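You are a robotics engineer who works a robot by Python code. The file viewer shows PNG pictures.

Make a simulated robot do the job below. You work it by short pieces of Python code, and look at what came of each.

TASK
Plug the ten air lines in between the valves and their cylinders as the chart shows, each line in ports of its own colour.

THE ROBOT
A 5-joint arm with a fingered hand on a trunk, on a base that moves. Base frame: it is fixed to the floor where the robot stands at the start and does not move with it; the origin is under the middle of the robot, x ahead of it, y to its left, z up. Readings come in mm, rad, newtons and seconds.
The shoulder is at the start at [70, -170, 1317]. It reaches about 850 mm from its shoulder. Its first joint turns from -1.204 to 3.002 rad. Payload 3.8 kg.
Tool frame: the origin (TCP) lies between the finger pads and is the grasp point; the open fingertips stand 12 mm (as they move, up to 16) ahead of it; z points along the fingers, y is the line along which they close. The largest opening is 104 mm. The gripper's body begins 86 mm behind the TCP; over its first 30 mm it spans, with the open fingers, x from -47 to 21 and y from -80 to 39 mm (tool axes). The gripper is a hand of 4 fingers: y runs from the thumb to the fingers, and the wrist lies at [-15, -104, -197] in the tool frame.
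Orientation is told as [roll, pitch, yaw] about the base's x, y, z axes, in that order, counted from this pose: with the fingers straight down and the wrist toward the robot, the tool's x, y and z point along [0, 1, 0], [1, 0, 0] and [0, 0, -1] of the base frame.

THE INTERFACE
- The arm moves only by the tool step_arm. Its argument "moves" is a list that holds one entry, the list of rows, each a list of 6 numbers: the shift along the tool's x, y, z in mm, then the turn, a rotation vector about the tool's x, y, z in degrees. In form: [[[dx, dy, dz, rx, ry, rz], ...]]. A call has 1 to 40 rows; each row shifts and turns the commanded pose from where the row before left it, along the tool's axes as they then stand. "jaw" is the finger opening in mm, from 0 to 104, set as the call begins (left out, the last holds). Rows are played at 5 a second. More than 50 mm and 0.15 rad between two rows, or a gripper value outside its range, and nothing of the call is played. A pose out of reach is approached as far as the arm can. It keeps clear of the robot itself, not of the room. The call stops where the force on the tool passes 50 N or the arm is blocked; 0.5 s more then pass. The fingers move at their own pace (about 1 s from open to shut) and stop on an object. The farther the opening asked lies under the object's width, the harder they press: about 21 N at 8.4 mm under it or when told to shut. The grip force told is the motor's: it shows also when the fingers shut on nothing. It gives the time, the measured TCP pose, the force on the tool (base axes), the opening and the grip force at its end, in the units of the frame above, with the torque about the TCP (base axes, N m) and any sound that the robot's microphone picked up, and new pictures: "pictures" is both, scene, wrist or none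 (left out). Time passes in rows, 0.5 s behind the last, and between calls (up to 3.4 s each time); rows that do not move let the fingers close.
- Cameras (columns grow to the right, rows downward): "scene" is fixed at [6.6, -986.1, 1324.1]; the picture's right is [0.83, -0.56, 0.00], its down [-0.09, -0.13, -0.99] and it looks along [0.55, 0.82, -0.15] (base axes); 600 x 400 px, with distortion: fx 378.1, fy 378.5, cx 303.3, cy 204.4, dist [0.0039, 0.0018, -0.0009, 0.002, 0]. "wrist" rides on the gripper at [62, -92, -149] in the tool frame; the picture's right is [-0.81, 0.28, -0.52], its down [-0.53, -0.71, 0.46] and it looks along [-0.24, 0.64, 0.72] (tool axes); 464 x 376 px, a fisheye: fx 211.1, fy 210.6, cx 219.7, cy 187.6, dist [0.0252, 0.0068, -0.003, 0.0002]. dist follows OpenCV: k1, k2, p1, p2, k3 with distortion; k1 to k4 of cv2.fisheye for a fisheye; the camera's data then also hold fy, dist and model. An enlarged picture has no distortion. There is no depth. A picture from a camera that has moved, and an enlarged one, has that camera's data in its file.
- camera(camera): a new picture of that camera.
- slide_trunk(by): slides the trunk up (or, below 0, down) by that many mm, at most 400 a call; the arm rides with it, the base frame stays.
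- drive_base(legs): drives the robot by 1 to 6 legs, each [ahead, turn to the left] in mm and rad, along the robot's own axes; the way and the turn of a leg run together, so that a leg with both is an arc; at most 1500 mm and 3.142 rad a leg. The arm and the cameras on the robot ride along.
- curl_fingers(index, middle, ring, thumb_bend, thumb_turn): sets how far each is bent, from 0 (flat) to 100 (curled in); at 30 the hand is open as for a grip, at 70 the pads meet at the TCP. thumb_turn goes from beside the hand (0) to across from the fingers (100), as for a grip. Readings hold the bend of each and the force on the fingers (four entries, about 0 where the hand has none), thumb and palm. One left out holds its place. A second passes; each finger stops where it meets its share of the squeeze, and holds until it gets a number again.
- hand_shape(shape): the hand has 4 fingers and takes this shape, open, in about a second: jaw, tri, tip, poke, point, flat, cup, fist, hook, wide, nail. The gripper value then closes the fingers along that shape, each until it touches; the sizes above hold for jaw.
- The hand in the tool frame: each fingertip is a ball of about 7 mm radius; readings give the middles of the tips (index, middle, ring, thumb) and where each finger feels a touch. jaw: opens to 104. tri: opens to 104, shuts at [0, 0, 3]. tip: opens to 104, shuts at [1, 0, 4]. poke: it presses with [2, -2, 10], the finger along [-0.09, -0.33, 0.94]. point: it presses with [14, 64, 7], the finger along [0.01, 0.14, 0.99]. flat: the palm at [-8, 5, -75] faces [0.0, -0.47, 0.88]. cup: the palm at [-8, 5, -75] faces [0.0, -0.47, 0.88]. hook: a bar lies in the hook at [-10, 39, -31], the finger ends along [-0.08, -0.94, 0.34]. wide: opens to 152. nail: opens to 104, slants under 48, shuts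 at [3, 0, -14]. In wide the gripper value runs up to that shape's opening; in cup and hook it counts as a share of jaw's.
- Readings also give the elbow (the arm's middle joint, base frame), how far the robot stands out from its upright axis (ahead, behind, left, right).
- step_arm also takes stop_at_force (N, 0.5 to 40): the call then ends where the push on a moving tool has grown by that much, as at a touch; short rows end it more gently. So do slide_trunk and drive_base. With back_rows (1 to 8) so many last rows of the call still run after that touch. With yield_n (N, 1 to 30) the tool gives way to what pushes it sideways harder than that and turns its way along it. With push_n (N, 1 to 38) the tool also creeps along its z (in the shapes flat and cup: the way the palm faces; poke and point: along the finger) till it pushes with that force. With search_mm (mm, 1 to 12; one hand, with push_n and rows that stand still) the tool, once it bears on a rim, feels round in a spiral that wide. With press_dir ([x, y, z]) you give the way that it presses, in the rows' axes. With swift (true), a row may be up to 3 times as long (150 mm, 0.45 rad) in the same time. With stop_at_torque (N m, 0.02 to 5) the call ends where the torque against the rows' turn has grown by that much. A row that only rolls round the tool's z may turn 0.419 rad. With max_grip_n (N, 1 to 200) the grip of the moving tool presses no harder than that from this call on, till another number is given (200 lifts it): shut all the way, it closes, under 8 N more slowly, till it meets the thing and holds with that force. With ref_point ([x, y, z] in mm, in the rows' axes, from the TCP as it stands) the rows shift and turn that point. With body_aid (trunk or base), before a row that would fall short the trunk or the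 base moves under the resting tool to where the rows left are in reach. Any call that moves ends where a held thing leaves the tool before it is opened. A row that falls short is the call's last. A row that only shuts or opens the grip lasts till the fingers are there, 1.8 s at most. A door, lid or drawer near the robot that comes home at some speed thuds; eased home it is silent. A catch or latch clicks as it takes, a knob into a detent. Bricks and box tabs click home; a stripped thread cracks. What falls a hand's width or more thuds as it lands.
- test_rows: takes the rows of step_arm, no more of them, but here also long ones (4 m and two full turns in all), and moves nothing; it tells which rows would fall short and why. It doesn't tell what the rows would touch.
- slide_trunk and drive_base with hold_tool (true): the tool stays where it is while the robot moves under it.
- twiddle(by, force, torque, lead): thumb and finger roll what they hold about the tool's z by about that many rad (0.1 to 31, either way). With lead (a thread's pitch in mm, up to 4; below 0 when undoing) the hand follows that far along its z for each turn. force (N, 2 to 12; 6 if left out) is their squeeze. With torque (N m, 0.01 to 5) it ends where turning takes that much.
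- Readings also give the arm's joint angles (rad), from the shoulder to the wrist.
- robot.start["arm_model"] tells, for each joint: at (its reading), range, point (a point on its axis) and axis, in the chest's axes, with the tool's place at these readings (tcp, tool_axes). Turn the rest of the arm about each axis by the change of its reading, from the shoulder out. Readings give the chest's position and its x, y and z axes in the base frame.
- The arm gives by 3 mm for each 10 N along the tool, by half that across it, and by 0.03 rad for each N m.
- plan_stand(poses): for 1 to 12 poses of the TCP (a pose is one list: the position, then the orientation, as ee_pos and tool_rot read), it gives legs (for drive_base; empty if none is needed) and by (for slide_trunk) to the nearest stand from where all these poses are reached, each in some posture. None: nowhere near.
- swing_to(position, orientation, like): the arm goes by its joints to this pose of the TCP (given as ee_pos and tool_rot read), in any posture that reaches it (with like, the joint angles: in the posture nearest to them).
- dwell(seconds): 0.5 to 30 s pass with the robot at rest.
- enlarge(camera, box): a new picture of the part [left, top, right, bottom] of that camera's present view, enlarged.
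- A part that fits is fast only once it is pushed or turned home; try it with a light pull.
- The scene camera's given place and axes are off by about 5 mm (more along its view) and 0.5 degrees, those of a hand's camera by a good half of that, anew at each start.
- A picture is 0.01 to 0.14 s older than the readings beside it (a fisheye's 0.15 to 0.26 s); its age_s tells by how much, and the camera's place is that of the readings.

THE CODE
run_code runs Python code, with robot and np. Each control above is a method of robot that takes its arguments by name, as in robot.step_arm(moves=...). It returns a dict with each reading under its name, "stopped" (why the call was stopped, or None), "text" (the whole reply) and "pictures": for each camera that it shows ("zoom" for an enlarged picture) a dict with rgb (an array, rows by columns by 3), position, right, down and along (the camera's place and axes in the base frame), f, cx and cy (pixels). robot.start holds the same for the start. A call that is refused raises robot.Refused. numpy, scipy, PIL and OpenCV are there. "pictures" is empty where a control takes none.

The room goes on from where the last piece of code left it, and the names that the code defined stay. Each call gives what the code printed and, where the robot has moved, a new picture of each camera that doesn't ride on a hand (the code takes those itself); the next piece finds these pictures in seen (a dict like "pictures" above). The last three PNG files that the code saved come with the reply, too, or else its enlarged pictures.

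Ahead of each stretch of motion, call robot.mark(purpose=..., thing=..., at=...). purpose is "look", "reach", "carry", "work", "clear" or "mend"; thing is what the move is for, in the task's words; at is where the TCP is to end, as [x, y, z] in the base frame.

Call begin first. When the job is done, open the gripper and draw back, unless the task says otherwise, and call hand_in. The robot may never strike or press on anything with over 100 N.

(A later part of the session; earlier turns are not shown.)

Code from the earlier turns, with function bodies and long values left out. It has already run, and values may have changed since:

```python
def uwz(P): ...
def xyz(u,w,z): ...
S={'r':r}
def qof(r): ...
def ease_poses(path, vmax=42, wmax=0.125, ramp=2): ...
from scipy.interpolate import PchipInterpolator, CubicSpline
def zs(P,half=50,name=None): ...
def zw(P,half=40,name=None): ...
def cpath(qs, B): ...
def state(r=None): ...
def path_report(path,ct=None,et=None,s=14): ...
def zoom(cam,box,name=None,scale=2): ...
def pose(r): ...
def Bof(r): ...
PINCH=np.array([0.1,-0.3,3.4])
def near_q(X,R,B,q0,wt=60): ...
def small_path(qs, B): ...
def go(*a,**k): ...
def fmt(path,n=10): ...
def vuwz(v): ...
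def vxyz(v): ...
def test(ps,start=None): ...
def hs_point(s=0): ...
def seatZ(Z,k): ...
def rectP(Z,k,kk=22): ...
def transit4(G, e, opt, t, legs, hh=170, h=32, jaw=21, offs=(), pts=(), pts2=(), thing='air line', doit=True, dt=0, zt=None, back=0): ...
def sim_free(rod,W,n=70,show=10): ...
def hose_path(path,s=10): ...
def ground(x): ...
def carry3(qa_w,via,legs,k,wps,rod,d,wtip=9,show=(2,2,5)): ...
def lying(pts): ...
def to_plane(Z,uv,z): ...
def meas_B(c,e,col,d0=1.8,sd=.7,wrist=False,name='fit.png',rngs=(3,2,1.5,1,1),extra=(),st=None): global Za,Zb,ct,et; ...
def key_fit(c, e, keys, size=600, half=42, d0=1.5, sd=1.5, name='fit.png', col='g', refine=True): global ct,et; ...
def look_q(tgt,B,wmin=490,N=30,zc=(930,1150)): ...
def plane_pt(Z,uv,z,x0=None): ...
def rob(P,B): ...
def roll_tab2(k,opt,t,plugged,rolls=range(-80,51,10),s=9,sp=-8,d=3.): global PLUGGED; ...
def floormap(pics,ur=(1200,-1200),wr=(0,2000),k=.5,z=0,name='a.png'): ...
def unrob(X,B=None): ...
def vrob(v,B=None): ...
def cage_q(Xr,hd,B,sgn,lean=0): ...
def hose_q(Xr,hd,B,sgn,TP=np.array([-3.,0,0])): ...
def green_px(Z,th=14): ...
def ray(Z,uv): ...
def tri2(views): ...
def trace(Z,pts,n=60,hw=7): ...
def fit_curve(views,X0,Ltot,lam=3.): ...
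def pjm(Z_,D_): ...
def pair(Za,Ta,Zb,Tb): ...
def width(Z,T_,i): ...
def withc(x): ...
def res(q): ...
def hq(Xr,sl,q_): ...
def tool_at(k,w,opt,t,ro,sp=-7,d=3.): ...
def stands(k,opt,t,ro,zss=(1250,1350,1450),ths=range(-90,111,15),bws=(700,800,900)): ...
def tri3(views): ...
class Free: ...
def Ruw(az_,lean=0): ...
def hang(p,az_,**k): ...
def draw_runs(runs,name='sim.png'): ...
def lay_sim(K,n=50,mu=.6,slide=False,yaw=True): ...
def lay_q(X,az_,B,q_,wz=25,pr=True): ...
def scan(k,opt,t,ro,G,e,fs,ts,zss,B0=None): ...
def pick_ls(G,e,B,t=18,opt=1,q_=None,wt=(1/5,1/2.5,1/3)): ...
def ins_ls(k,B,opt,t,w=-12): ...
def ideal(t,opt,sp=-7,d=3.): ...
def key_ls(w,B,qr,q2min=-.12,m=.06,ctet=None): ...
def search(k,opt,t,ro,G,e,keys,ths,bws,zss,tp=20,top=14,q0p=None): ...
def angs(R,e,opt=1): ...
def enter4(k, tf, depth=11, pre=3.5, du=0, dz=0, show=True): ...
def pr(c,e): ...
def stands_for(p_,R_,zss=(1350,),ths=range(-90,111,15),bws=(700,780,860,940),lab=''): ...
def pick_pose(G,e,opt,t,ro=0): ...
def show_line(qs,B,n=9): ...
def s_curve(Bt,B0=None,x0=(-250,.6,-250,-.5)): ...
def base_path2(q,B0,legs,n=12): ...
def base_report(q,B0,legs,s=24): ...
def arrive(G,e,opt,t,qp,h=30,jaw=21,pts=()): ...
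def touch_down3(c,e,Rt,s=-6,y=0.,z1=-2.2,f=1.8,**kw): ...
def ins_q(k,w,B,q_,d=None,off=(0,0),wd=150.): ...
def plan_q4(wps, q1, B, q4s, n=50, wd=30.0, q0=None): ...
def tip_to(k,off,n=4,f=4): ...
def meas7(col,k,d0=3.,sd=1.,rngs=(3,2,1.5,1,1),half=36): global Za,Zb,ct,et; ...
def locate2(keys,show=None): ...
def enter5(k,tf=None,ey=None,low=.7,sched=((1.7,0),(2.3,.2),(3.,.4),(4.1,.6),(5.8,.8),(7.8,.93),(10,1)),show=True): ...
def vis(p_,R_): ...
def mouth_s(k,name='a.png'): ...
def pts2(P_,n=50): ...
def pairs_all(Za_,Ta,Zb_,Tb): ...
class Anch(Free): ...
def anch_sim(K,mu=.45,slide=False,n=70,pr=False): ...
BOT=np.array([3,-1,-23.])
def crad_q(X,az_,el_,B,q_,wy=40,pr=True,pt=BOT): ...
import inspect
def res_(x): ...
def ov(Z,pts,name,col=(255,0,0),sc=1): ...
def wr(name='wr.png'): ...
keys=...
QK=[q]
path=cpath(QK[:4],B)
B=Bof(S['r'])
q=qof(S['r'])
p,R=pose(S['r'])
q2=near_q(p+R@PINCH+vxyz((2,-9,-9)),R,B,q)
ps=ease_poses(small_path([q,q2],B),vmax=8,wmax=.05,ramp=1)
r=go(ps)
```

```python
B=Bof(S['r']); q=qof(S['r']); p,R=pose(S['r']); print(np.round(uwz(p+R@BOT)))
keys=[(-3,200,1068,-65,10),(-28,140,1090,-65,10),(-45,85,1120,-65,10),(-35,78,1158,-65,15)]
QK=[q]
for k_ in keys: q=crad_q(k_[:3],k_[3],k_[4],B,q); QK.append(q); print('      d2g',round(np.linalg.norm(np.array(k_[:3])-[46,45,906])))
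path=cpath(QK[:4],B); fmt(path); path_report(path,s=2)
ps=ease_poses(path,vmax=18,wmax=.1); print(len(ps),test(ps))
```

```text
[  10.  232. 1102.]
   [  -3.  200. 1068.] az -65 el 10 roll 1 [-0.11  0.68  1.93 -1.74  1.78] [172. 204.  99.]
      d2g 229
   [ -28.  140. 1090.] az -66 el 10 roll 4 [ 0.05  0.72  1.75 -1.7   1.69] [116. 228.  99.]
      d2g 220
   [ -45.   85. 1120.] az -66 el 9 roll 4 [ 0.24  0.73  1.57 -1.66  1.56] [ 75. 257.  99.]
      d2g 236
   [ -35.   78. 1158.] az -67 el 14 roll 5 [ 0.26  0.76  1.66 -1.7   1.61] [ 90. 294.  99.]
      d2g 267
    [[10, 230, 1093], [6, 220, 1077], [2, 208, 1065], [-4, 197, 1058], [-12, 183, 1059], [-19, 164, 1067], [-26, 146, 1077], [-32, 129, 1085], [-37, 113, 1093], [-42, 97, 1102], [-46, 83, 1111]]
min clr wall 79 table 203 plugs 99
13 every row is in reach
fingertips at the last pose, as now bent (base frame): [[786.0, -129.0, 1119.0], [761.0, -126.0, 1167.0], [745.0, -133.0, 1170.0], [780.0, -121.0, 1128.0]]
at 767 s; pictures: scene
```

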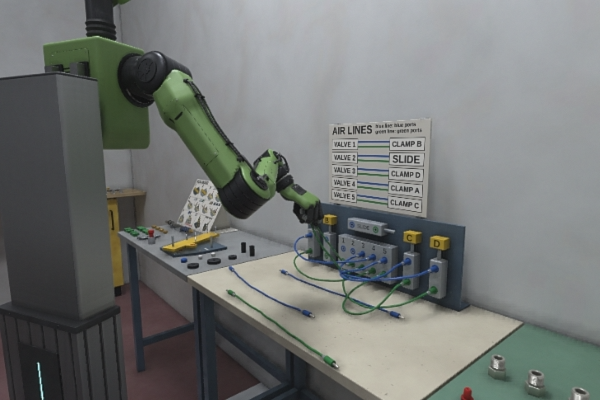

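```python
r=go(ps); print(r['stopped']); state(); Z=zs(xyz(-30,120,1000),80,'b.png'); wr()
```

```text
t 770.9 stop: None uwz [ -47.59   92.93 1107.05] F(u,w,z) [ 0.69  0.83 -3.3 ] w 0.0 gf 8.0 q [ 0.22  0.75  1.61 -1.68  1.58] zs 1478.6 {}
   err(u,w,z) [-0.65  9.86 10.19] deg [-0.53 -1.13 -0.04] 13 rows
None
   tips [2.9, 7.1, -10.0] [2.6, -1.3, -19.4] ff [0.1, 0.0, 0.1, 0.0, 0.0, 0.0] bend [74.0, 100.0, 100.0, 100.0, 100.0] touch None T [-0.03, -0.01, 0.03]
at 771 s; pictures: scene, b.png, wr.png
```

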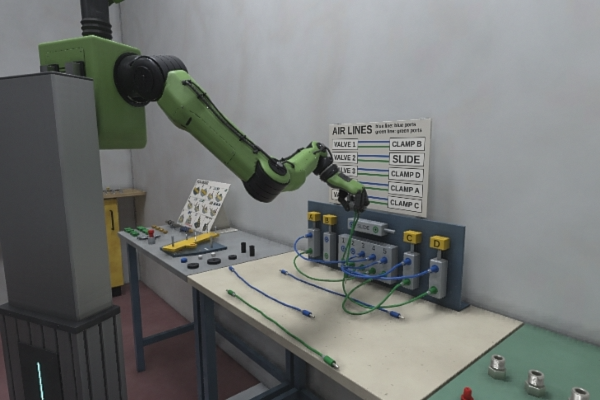

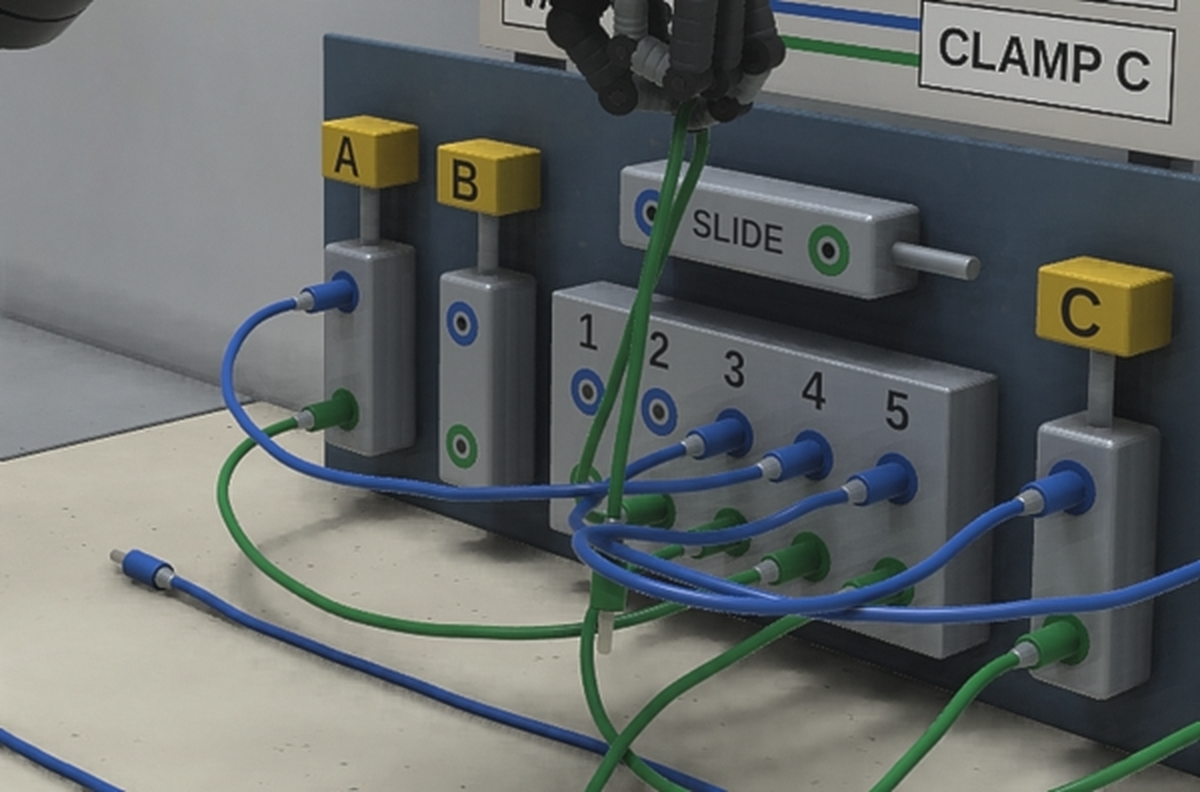

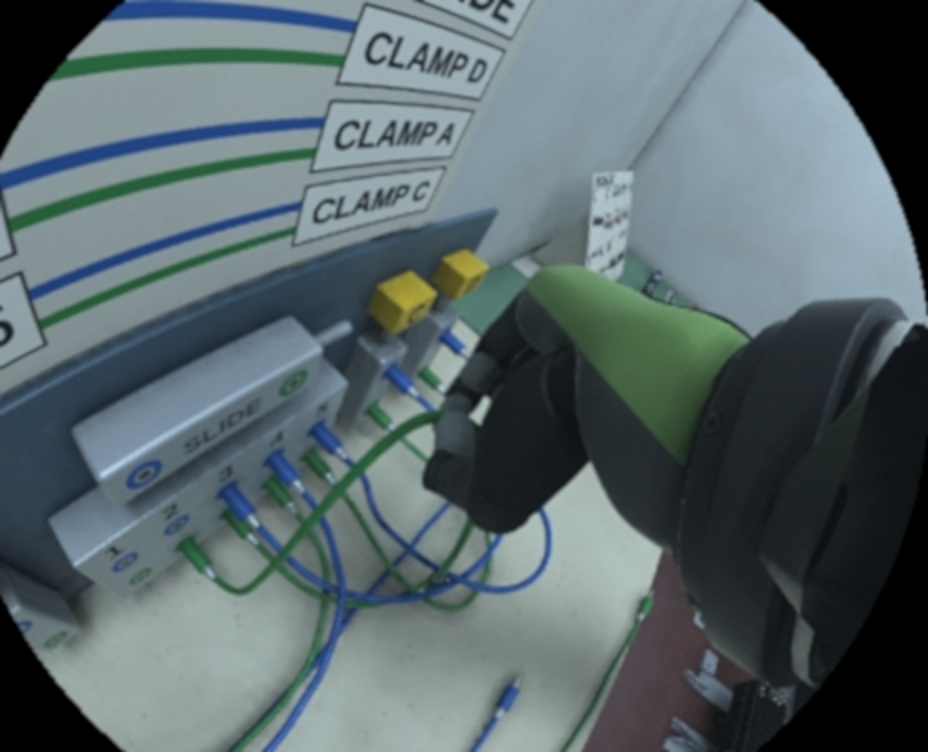

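```python
Za=zoom('wrist',[195,265,245,315],'a.png'); Zb=zs(xyz(-55,150,940),26,'b.png')
```

```text
at 771 s; pictures: a.png, b.png
```

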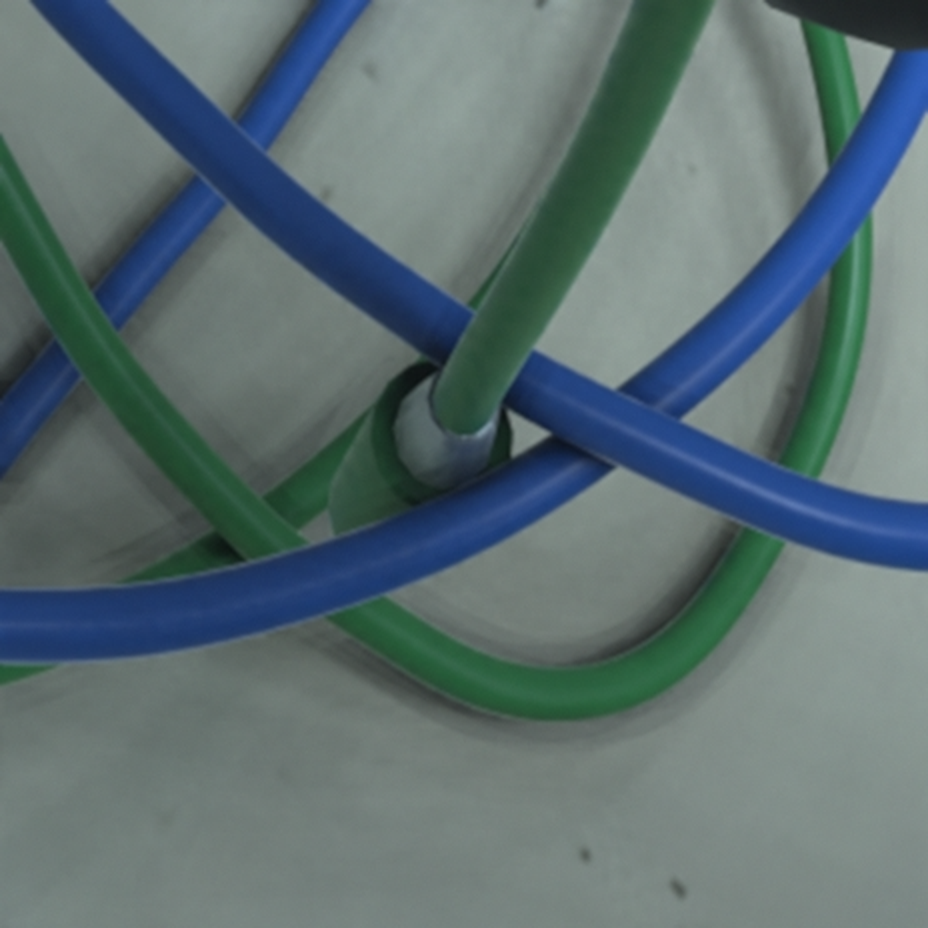

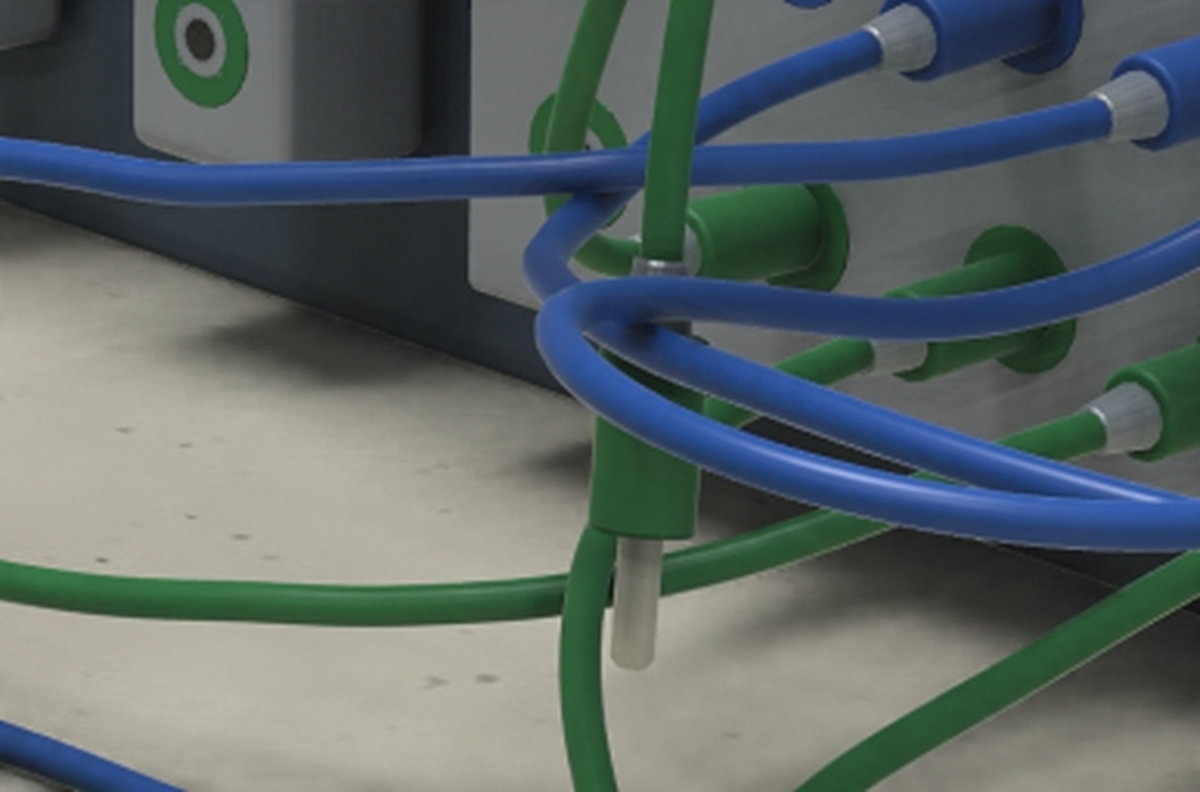

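```python
print(Za['rgb'].shape,Zb['rgb'].shape)
sa=Za['rgb'].shape[1]/928; sb=Zb['rgb'].shape[1]/1200
X,e_=tri3([(Za,(465*sa,410*sa)),(Zb,(662*sb,262*sb))]); print('cone top',np.round(uwz(X)),e_)
for nm,uv in dict(apex=(600,425),b5a=(400,290),b5b=(220,160),b5c=(70,10),b3a=(400,550),b3b=(200,610),b3c=(10,625)).items():
    o,d=ray(Za,np.array(uv,float)*sa); P=o+d*((uwz(X)[2]-6-o[2])/d[2]); print(nm,np.round(uwz(P)))
p,R=pose(S['r']); print(np.round(uwz(p+R@BOT)),np.linalg.norm(p+R@BOT-X))
```

```text
(464, 464, 3) (396, 600, 3)
cone top [-70. 154. 963.] 0.7094422719413185
apex [-81. 167. 957.]
b5a [-76. 144. 957.]
b5b [-72. 122. 957.]
b5c [-71. 102. 957.]
b3a [-58. 158. 957.]
b3b [-41. 147. 957.]
b3c [-28. 134. 957.]
[ -45.   95. 1130.] 179.13143452150538
at 771 s; pictures: none, as the robot has not moved
```

```python
B=Bof(S['r']); q=qof(S['r'])
keys=[(-5,72,1098,-55,0),(36,62,1070,-45,0),(76,62,1082,-42,0),(95,85,1125,-45,5)]
QK=[q]
for k_ in keys: q=crad_q(k_[:3],k_[3],k_[4],B,q); QK.append(q); print('      d2g',round(np.linalg.norm(np.array(k_[:3])-[46,45,906])),'plug',round(np.linalg.norm(np.array(k_[:3])-uwz(X))))
path=cpath(QK,B); fmt(path); path_report(path,s=2)
ps=ease_poses(path,vmax=10,wmax=.06); print(len(ps),test(ps))
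```

```text
[  -5.   72. 1098.] az -55 el 1 roll -2 [ 0.38  0.63  1.4  -1.62  1.24] [ 46. 233.  99.]
      d2g 200 plug 171
   [  36.   62. 1070.] az -44 el 1 roll -3 [ 0.39  0.55  1.34 -1.47  1.1 ] [ 19. 204.  93.]
      d2g 165 plug 177
   [  76.   62. 1082.] az -40 el 3 roll -5 [ 0.43  0.5   1.37 -1.52  1.05] [ 22. 214.  99.]
      d2g 179 plug 210
   [  95.   85. 1125.] az -44 el 7 roll -4 [ 0.39  0.5   1.61 -1.67  1.16] [ 65. 258.  99.]
      d2g 228 plug 242
    [[-46, 94, 1121], [-37, 84, 1113], [-24, 76, 1104], [-9, 72, 1093], [6, 70, 1077], [24, 63, 1065], [46, 63, 1061], [73, 62, 1070], [80, 65, 1082], [88, 72, 1099], [95, 85, 1116]]
min clr wall 25 table 204 plugs 96
23 every row is in reach
fingertips at the last pose, as now bent (base frame): [[780.0, 16.0, 1116.0], [765.0, 6.0, 1164.0], [754.0, -7.0, 1168.0], [773.0, 19.0, 1125.0]]
at 771 s; pictures: scene
```

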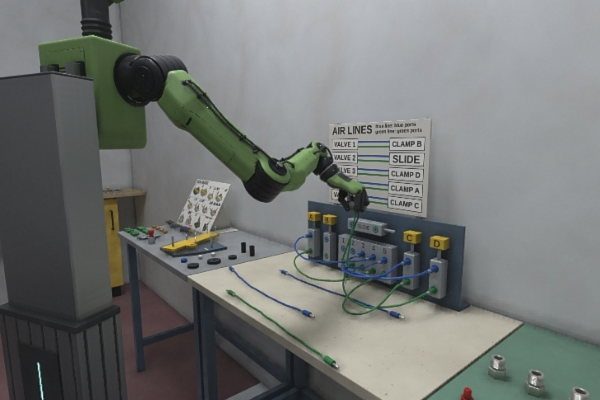

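```python
r=go(ps,stop_at_force=6); print(r['stopped']); state(); Z=zs(xyz(0,120,1000),80,'b.png'); wr()
```

```text
t 779.8 stop: None uwz [  93.97   88.22 1104.87] F(u,w,z) [-0.5   0.05 -1.  ] w 0.0 gf 7.9 q [ 0.39  0.5   1.61 -1.68  1.15] zs 1478.6 {}
   err(u,w,z) [-1.02  2.42  3.01] deg [-0.29  0.34  0.05] 23 rows
None
   tips [2.9, 7.1, -10.0] [2.6, -1.3, -19.4] ff [0.0, 0.0, 0.0, 0.0, 0.1, 0.0] bend [74.0, 100.0, 100.0, 100.0, 100.0] touch None T [-0.02, 0.01, -0.01]
at 780 s; pictures: scene, b.png, wr.png
```

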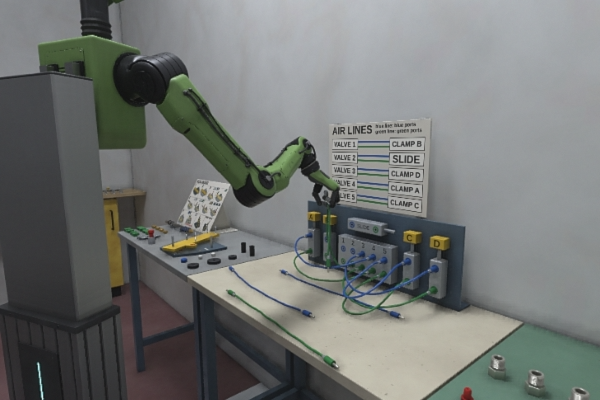

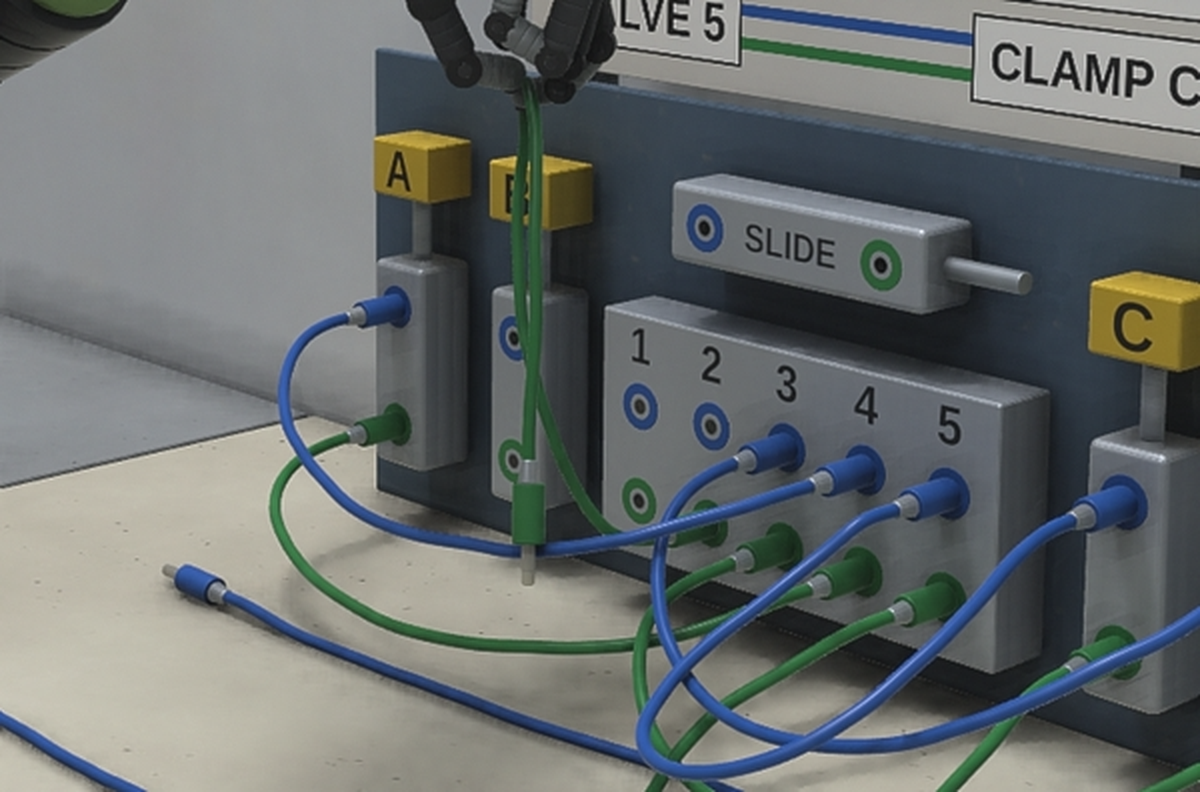

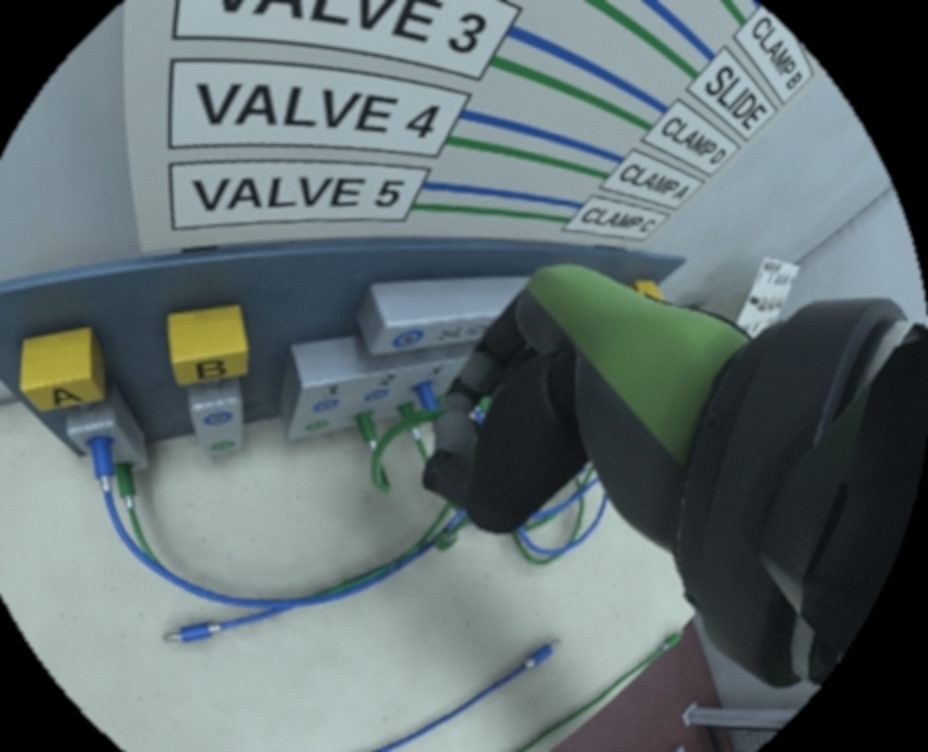

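```python
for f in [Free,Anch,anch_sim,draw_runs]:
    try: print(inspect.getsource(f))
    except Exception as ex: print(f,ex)
Za=zoom('wrist',[195,240,255,300],'a.png'); Zb=zs(xyz(55,130,945),26,'b.png')
```

```text
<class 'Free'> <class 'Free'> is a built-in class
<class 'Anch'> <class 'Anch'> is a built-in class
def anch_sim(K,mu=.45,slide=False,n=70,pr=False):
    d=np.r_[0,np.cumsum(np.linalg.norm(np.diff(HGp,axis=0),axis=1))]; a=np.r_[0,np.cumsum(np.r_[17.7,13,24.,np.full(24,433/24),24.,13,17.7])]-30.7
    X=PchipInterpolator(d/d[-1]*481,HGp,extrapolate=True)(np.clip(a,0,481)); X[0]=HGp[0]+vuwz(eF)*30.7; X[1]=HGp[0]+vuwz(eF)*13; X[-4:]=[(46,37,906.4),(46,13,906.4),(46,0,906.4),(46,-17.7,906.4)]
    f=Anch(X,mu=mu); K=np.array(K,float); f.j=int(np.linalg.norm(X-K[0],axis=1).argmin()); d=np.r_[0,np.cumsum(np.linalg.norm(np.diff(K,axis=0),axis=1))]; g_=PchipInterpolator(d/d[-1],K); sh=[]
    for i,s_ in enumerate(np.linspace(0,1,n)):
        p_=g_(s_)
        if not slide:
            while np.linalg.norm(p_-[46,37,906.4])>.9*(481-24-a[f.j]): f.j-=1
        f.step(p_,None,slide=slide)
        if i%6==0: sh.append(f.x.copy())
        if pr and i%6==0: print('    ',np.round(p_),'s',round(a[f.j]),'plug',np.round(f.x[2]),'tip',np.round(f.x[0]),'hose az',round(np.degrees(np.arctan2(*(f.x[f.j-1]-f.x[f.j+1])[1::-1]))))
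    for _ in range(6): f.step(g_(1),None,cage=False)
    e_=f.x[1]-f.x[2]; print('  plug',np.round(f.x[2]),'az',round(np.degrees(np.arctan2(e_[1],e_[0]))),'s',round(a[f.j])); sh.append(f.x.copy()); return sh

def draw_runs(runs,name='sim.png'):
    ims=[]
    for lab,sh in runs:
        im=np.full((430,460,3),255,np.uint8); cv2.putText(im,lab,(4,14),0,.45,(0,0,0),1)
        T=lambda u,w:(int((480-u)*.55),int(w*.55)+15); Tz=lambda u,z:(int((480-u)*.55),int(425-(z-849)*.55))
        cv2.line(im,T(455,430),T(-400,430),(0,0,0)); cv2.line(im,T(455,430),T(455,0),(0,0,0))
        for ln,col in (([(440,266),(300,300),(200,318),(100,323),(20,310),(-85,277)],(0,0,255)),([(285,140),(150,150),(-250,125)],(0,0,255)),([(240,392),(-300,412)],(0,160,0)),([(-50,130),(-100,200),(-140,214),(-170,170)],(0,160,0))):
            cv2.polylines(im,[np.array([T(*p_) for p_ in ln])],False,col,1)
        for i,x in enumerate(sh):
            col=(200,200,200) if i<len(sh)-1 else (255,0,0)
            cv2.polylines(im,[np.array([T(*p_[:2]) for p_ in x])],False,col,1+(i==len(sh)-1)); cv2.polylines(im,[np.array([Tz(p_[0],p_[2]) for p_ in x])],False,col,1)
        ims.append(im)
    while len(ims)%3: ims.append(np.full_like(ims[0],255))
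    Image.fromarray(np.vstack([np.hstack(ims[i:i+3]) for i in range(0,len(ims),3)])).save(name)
at 780 s; pictures: a.png, b.png
```

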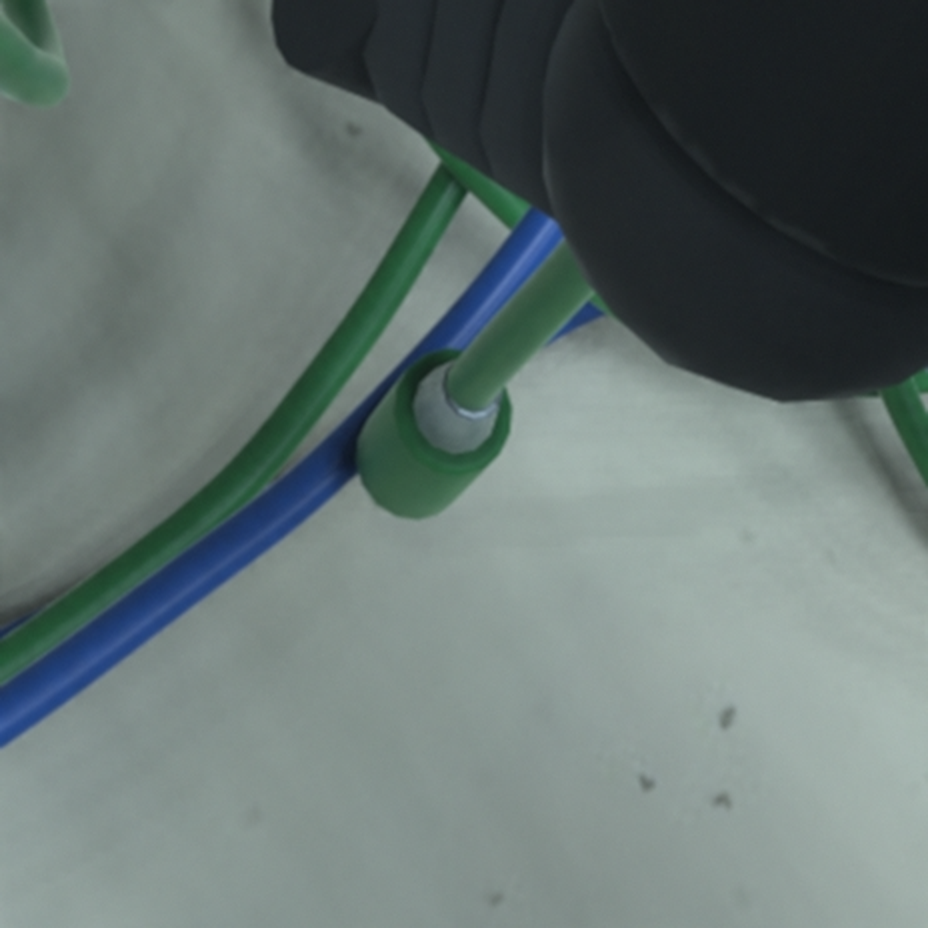

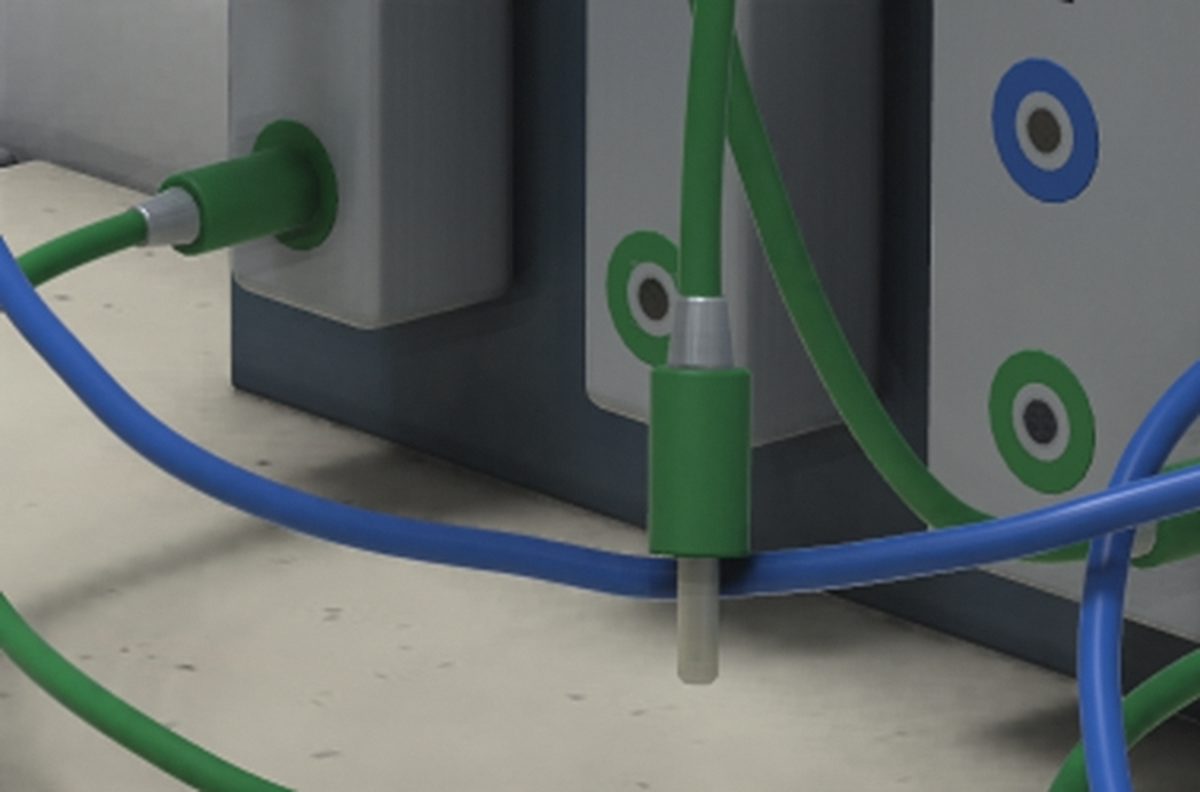

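```python
sa=Za['rgb'].shape[1]/928; sb=Zb['rgb'].shape[1]/1200
X,e_=tri3([(Za,(472*sa,395*sa)),(Zb,(702*sb,298*sb))]); print('cone top',np.round(uwz(X)),e_)
p,R=pose(S['r']); print(np.round(uwz(p+R@BOT)),np.linalg.norm(p+R@BOT-X))
print(Anch.__mro__)
```

```text
cone top [ 33. 132. 965.] 1.5834945420939646
[  94.   87. 1128.] 179.35462099634205
(<class 'Anch'>, <class 'Free'>, <class 'object'>)
at 780 s; pictures: none, as the robot has not moved
```

```python
def anch2(K,j=12,mu=.45,n=70,pr=False):
    a=np.r_[0,np.cumsum(np.r_[17.7,13,24.,np.full(24,433/24),24.,13,17.7])]
    L1=np.array([(33,133,910),(33,132,965),(42,125,1050),(68,106,1112),(94,87,1128)],float); L2=np.array([(94,87,1128),(112,76,1105),(108,80,1030),(78,92,945),(52,62,910),(46,37,906.4)],float)
    def rs(L,s): d=np.r_[0,np.cumsum(np.linalg.norm(np.diff(L,axis=0),axis=1))]; return PchipInterpolator(d/d[-1],L)(s)
    X=np.zeros((len(a),3)); X[:j+1]=rs(L1,a[:j+1]/a[j]); X[j:-3]=rs(L2,(a[j:-3]-a[j])/(a[-4]-a[j])); X[-4:]=[(46,37,906.4),(46,13,906.4),(46,0,906.4),(46,-17.7,906.4)]
    f=Anch(X,mu=mu); f.j=j; K=np.array([(94,87,1128)]+list(K),float)
    for _ in range(4): f.step(K[0],None)
    if pr: print('start cone',np.round(f.x[3]),'ring',np.round(f.x[j]),'free len to 2g',round(a[-4]-a[j]))
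    d=np.r_[0,np.cumsum(np.linalg.norm(np.diff(K,axis=0),axis=1))]; g_=PchipInterpolator(d/d[-1],K); sh=[]
    for i,s_ in enumerate(np.linspace(0,1,n)):
        p_=g_(s_); f.step(p_,None)
        if i%6==0: sh.append(f.x.copy())
        if pr and i%6==0: print('    ',np.round(p_),'d',round(np.linalg.norm(p_-[46,37,906.4])),'ring',np.round(f.x[j]),'plug',np.round(f.x[2]),'tip',np.round(f.x[0]),'hose az',round(np.degrees(np.arctan2(*(f.x[f.j+1]-f.x[f.j-1])[1::-1]))))
    for _ in range(8): f.step(g_(1),None,cage=False)
    e_=f.x[1]-f.x[2]; print('  plug',np.round(f.x[2]),'az',round(np.degrees(np.arctan2(e_[1],e_[0])))); sh.append(f.x.copy()); return sh
runs=[]
runs.append(('a',anch2([(130,140,1120),(205,150,1075),(215,150,1010),(235,165,950),(245,175,905)],pr=True)))
runs.append(('b',anch2([(130,150,1110),(190,170,1070),(185,165,1010),(205,180,950),(220,195,900)])))
runs.append(('c',anch2([(130,140,1120),(215,130,1075),(230,130,1010),(250,140,960),(255,165,915)])))
draw_runs(runs)
```

```text
start cone [ 186.   18. 1020.] ring [  94.   87. 1117.] free len to 2g 271
     [  94.   87. 1128.] d 232 ring [  94.   87. 1117.] plug [194.  12. 999.] tip [204.   4. 971.] hose az 143
     [ 108.  118. 1126.] d 242 ring [ 109.  118. 1115.] plug [232. 105. 996.] tip [245. 103. 968.] hose az 174
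     [ 125.  138. 1121.] d 250 ring [ 125.  138. 1110.] plug [245. 162. 988.] tip [257. 164. 960.] hose az -169
     [ 149.  144. 1114.] d 255 ring [ 148.  144. 1102.] plug [263. 174. 976.] tip [275. 178. 948.] hose az -165
     [ 179.  148. 1099.] d 259 ring [ 176.  148. 1087.] plug [288. 179. 957.] tip [299. 182. 928.] hose az -164
     [ 202.  150. 1081.] d 260 ring [ 198.  149. 1069.] plug [307. 177. 934.] tip [317. 180. 905.] hose az -165
     [ 209.  150. 1058.] d 250 ring [ 207.  150. 1048.] plug [310. 166. 905.] tip [320. 167. 876.] hose az -171
     [ 212.  150. 1028.] d 235 ring [ 211.  151. 1023.] plug [316. 157. 881.] tip [324. 159. 852.] hose az 180
     [218. 151. 999.] d 226 ring [217. 153. 997.] plug [348. 155. 879.] tip [362. 159. 852.] hose az 173
     [227. 158. 973.] d 228 ring [227. 160. 970.] plug [383. 155. 871.] tip [407. 155. 852.] hose az 175
     [236. 166. 946.] d 233 ring [236. 167. 943.] plug [404. 156. 865.] tip [432. 154. 852.] hose az 177
     [242. 172. 919.] d 239 ring [242. 173. 916.] plug [418. 157. 859.] tip [448. 153. 852.] hose az 179
  plug [423. 158. 856.] az -9
  plug [403. 183. 856.] az -9
  plug [425. 124. 856.] az -17
at 780 s; pictures: sim.png
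```

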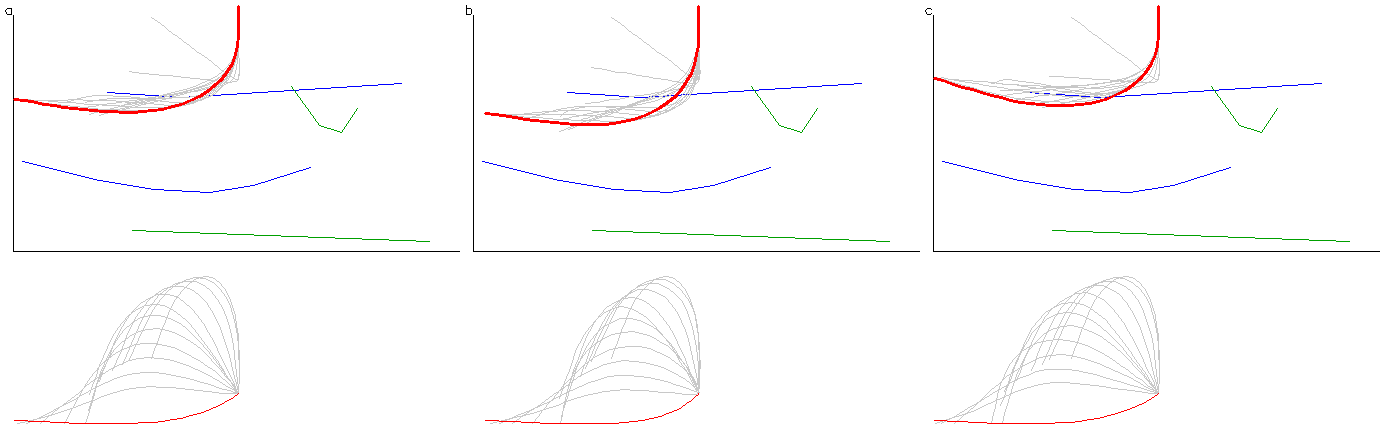

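```python
B=Bof(S['r']); q=qof(S['r'])
keys=[(112,128,1130,-70,0),(155,150,1110,-105,0),(198,158,1078,-135,0),(200,160,1015,-140,0),(215,178,955,-140,0),(225,195,905,-135,0)]
QK=[q]
for k_ in keys: q=crad_q(k_[:3],k_[3],k_[4],B,q); QK.append(q); print('      d2g',round(np.linalg.norm(np.array(k_[:3])-[46,37,906])))
path=cpath(QK[:4],B); fmt(path); path_report(path,s=2); print(max(np.linalg.norm(uwz(p+R@BOT)-[46,37,906]) for p,R in path))
ps=ease_poses(path,vmax=18,wmax=.1); print(len(ps),test(ps))
```

```text
[ 111.  127. 1129.] az -65 el 8 roll -12 [ 0.39  0.45  1.69 -1.93  1.5 ] [111. 257.  99.]
      d2g 251
   [ 154.  148. 1107.] az -98 el 17 roll -25 [ 0.33  0.34  1.74 -1.93  2.12] [142. 228.  99.]
      d2g 257
   [ 198.  156. 1075.] az -132 el 11 roll -35 [ 0.39  0.21  1.6  -1.93  2.7 ] [133. 190.  99.]
      d2g 259
   [ 200.  160. 1015.] az -143 el -4 roll -6 [ 0.85  0.17  0.54 -1.93  2.79] [ 66. 147.  99.]
      d2g 225
   [215. 179. 955.] az -142 el -4 roll -9 [ 0.83  0.13  0.38 -1.69  2.82] [64. 85. 99.]
      d2g 225
   [224. 196. 906.] az -137 el -4 roll -14 [ 0.74  0.1   0.38 -1.52  2.77] [80. 32. 97.]
      d2g 239
    [[94, 87, 1119], [98, 107, 1119], [104, 123, 1119], [116, 127, 1120], [129, 131, 1116], [141, 138, 1108], [153, 144, 1101], [165, 147, 1096], [177, 149, 1088], [189, 151, 1077], [201, 152, 1067]]
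min clr wall 78 table 198 plugs 99
256.59345472585306
18 every row is in reach
fingertips at the last pose, as now bent (base frame): [[697.0, 115.0, 1062.0], [669.0, 109.0, 1104.0], [653.0, 117.0, 1106.0], [696.0, 117.0, 1073.0]]
at 780 s; pictures: scene
```

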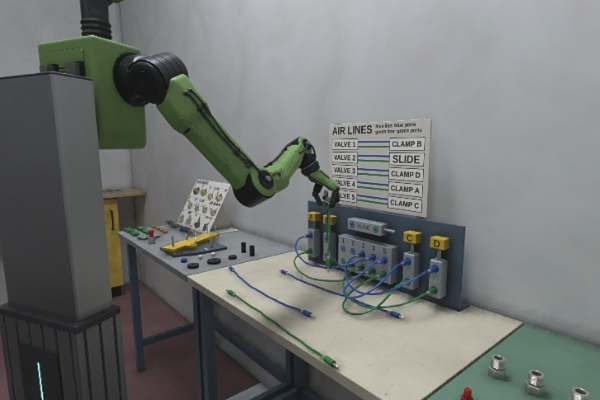

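```python
r=go(ps); print(r['stopped']); state(); Z=zs(xyz(220,170,980),80,'b.png'); wr()
```

```text
t 783.7 stop: None uwz [ 211.69  147.02 1055.17] F(u,w,z) [-0.85 -1.32 -1.8 ] w 0.0 gf 8.2 q [ 0.39  0.2   1.6  -1.93  2.71] zs 1478.6 {}
   err(u,w,z) [ 4.77 -0.17 -0.12] deg [ 0.29  0.16 -0.13] 18 rows
None
   tips [2.9, 7.1, -10.0] [2.6, -1.3, -19.4] ff [0.0, 0.1, 0.1, 0.0, 0.0, 0.1] bend [74.0, 100.0, 100.0, 100.0, 100.0] touch None T [0.05, -0.01, 0.0]
at 786 s; pictures: scene, b.png, wr.png
```

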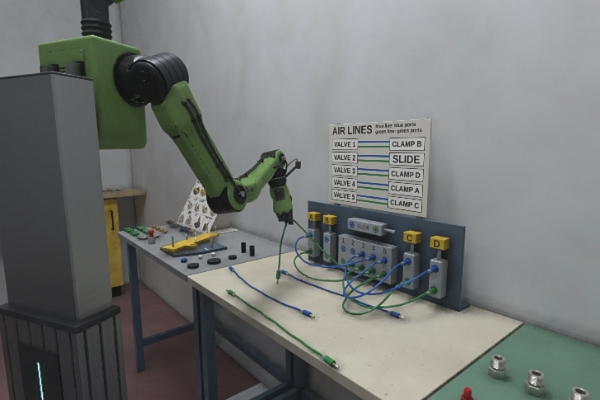

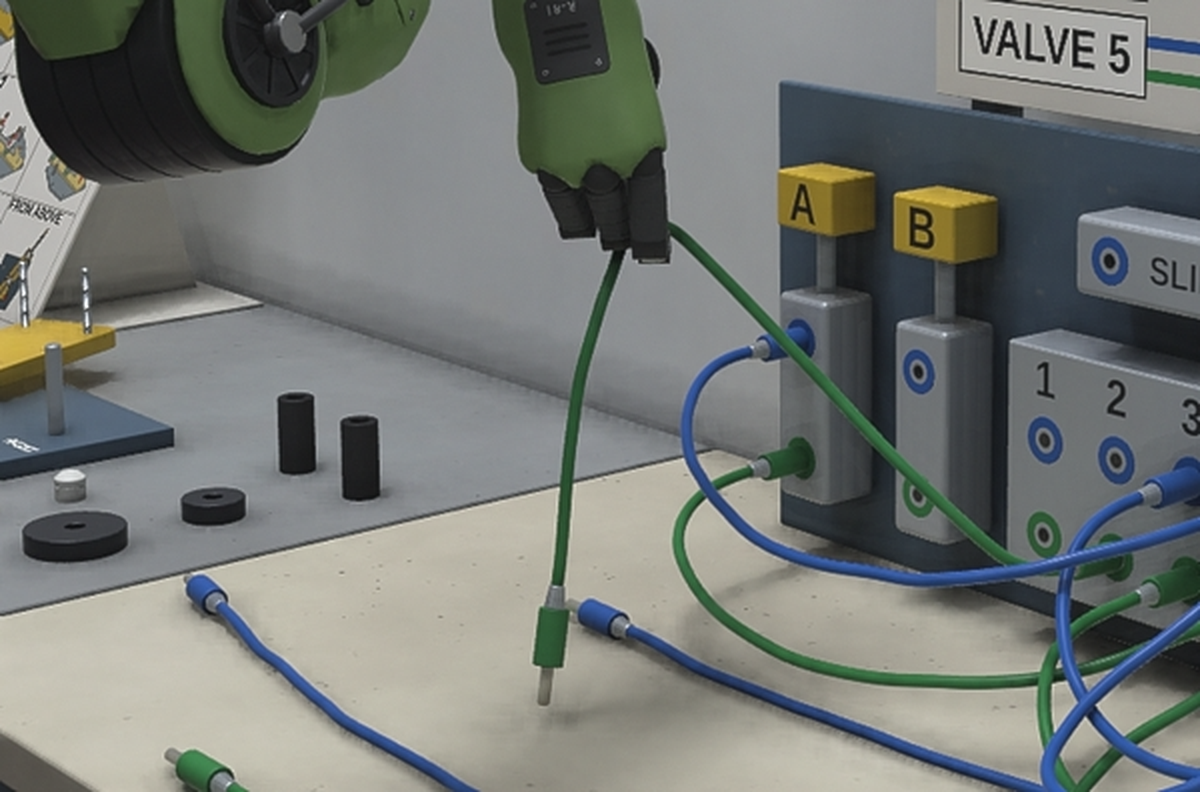

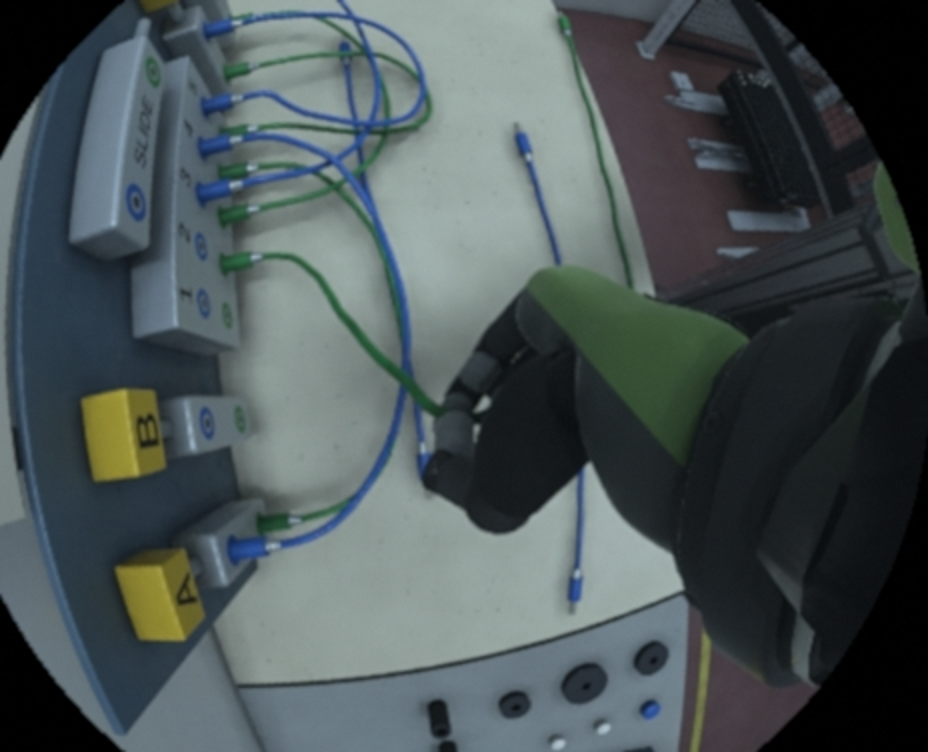

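```python
p,R=pose(S['r']); Hb=uwz(p+R@BOT); print(np.round(Hb),np.round(vuwz(R[:,0]),2),np.round(vuwz(R[:,1]),2))
sb=Z['rgb'].shape[1]/1200
o,d=ray(Z,np.array([557.,588])*sb); o2,d2=ray(Z,np.array([543.,706])*sb)
for z_ in (852,858,864,870,880):
    T=o2+d2*((z_-o2[2])/d2[2]); C=o+d*((z_+54-o[2])/d[2]); print(z_,'tip',np.round(uwz(T)),'cone',np.round(uwz(C)),'chord',np.round(np.linalg.norm(uwz(C)-Hb)))
Zb=zs(xyz(200,215,870),26,'b.png')
```

```text
[ 203.  156. 1075.] [-0.65 -0.73  0.19] [-0.68  0.46 -0.57]
852 tip [182. 233. 852.] cone [183. 224. 906.] chord 183.0
858 tip [170. 242. 858.] cone [168. 234. 912.] chord 184.0
864 tip [157. 251. 864.] cone [154. 245. 918.] chord 187.0
870 tip [144. 260. 870.] cone [139. 255. 924.] chord 191.0
880 tip [123. 276. 880.] cone [115. 273. 934.] chord 203.0
at 788 s; pictures: b.png
```

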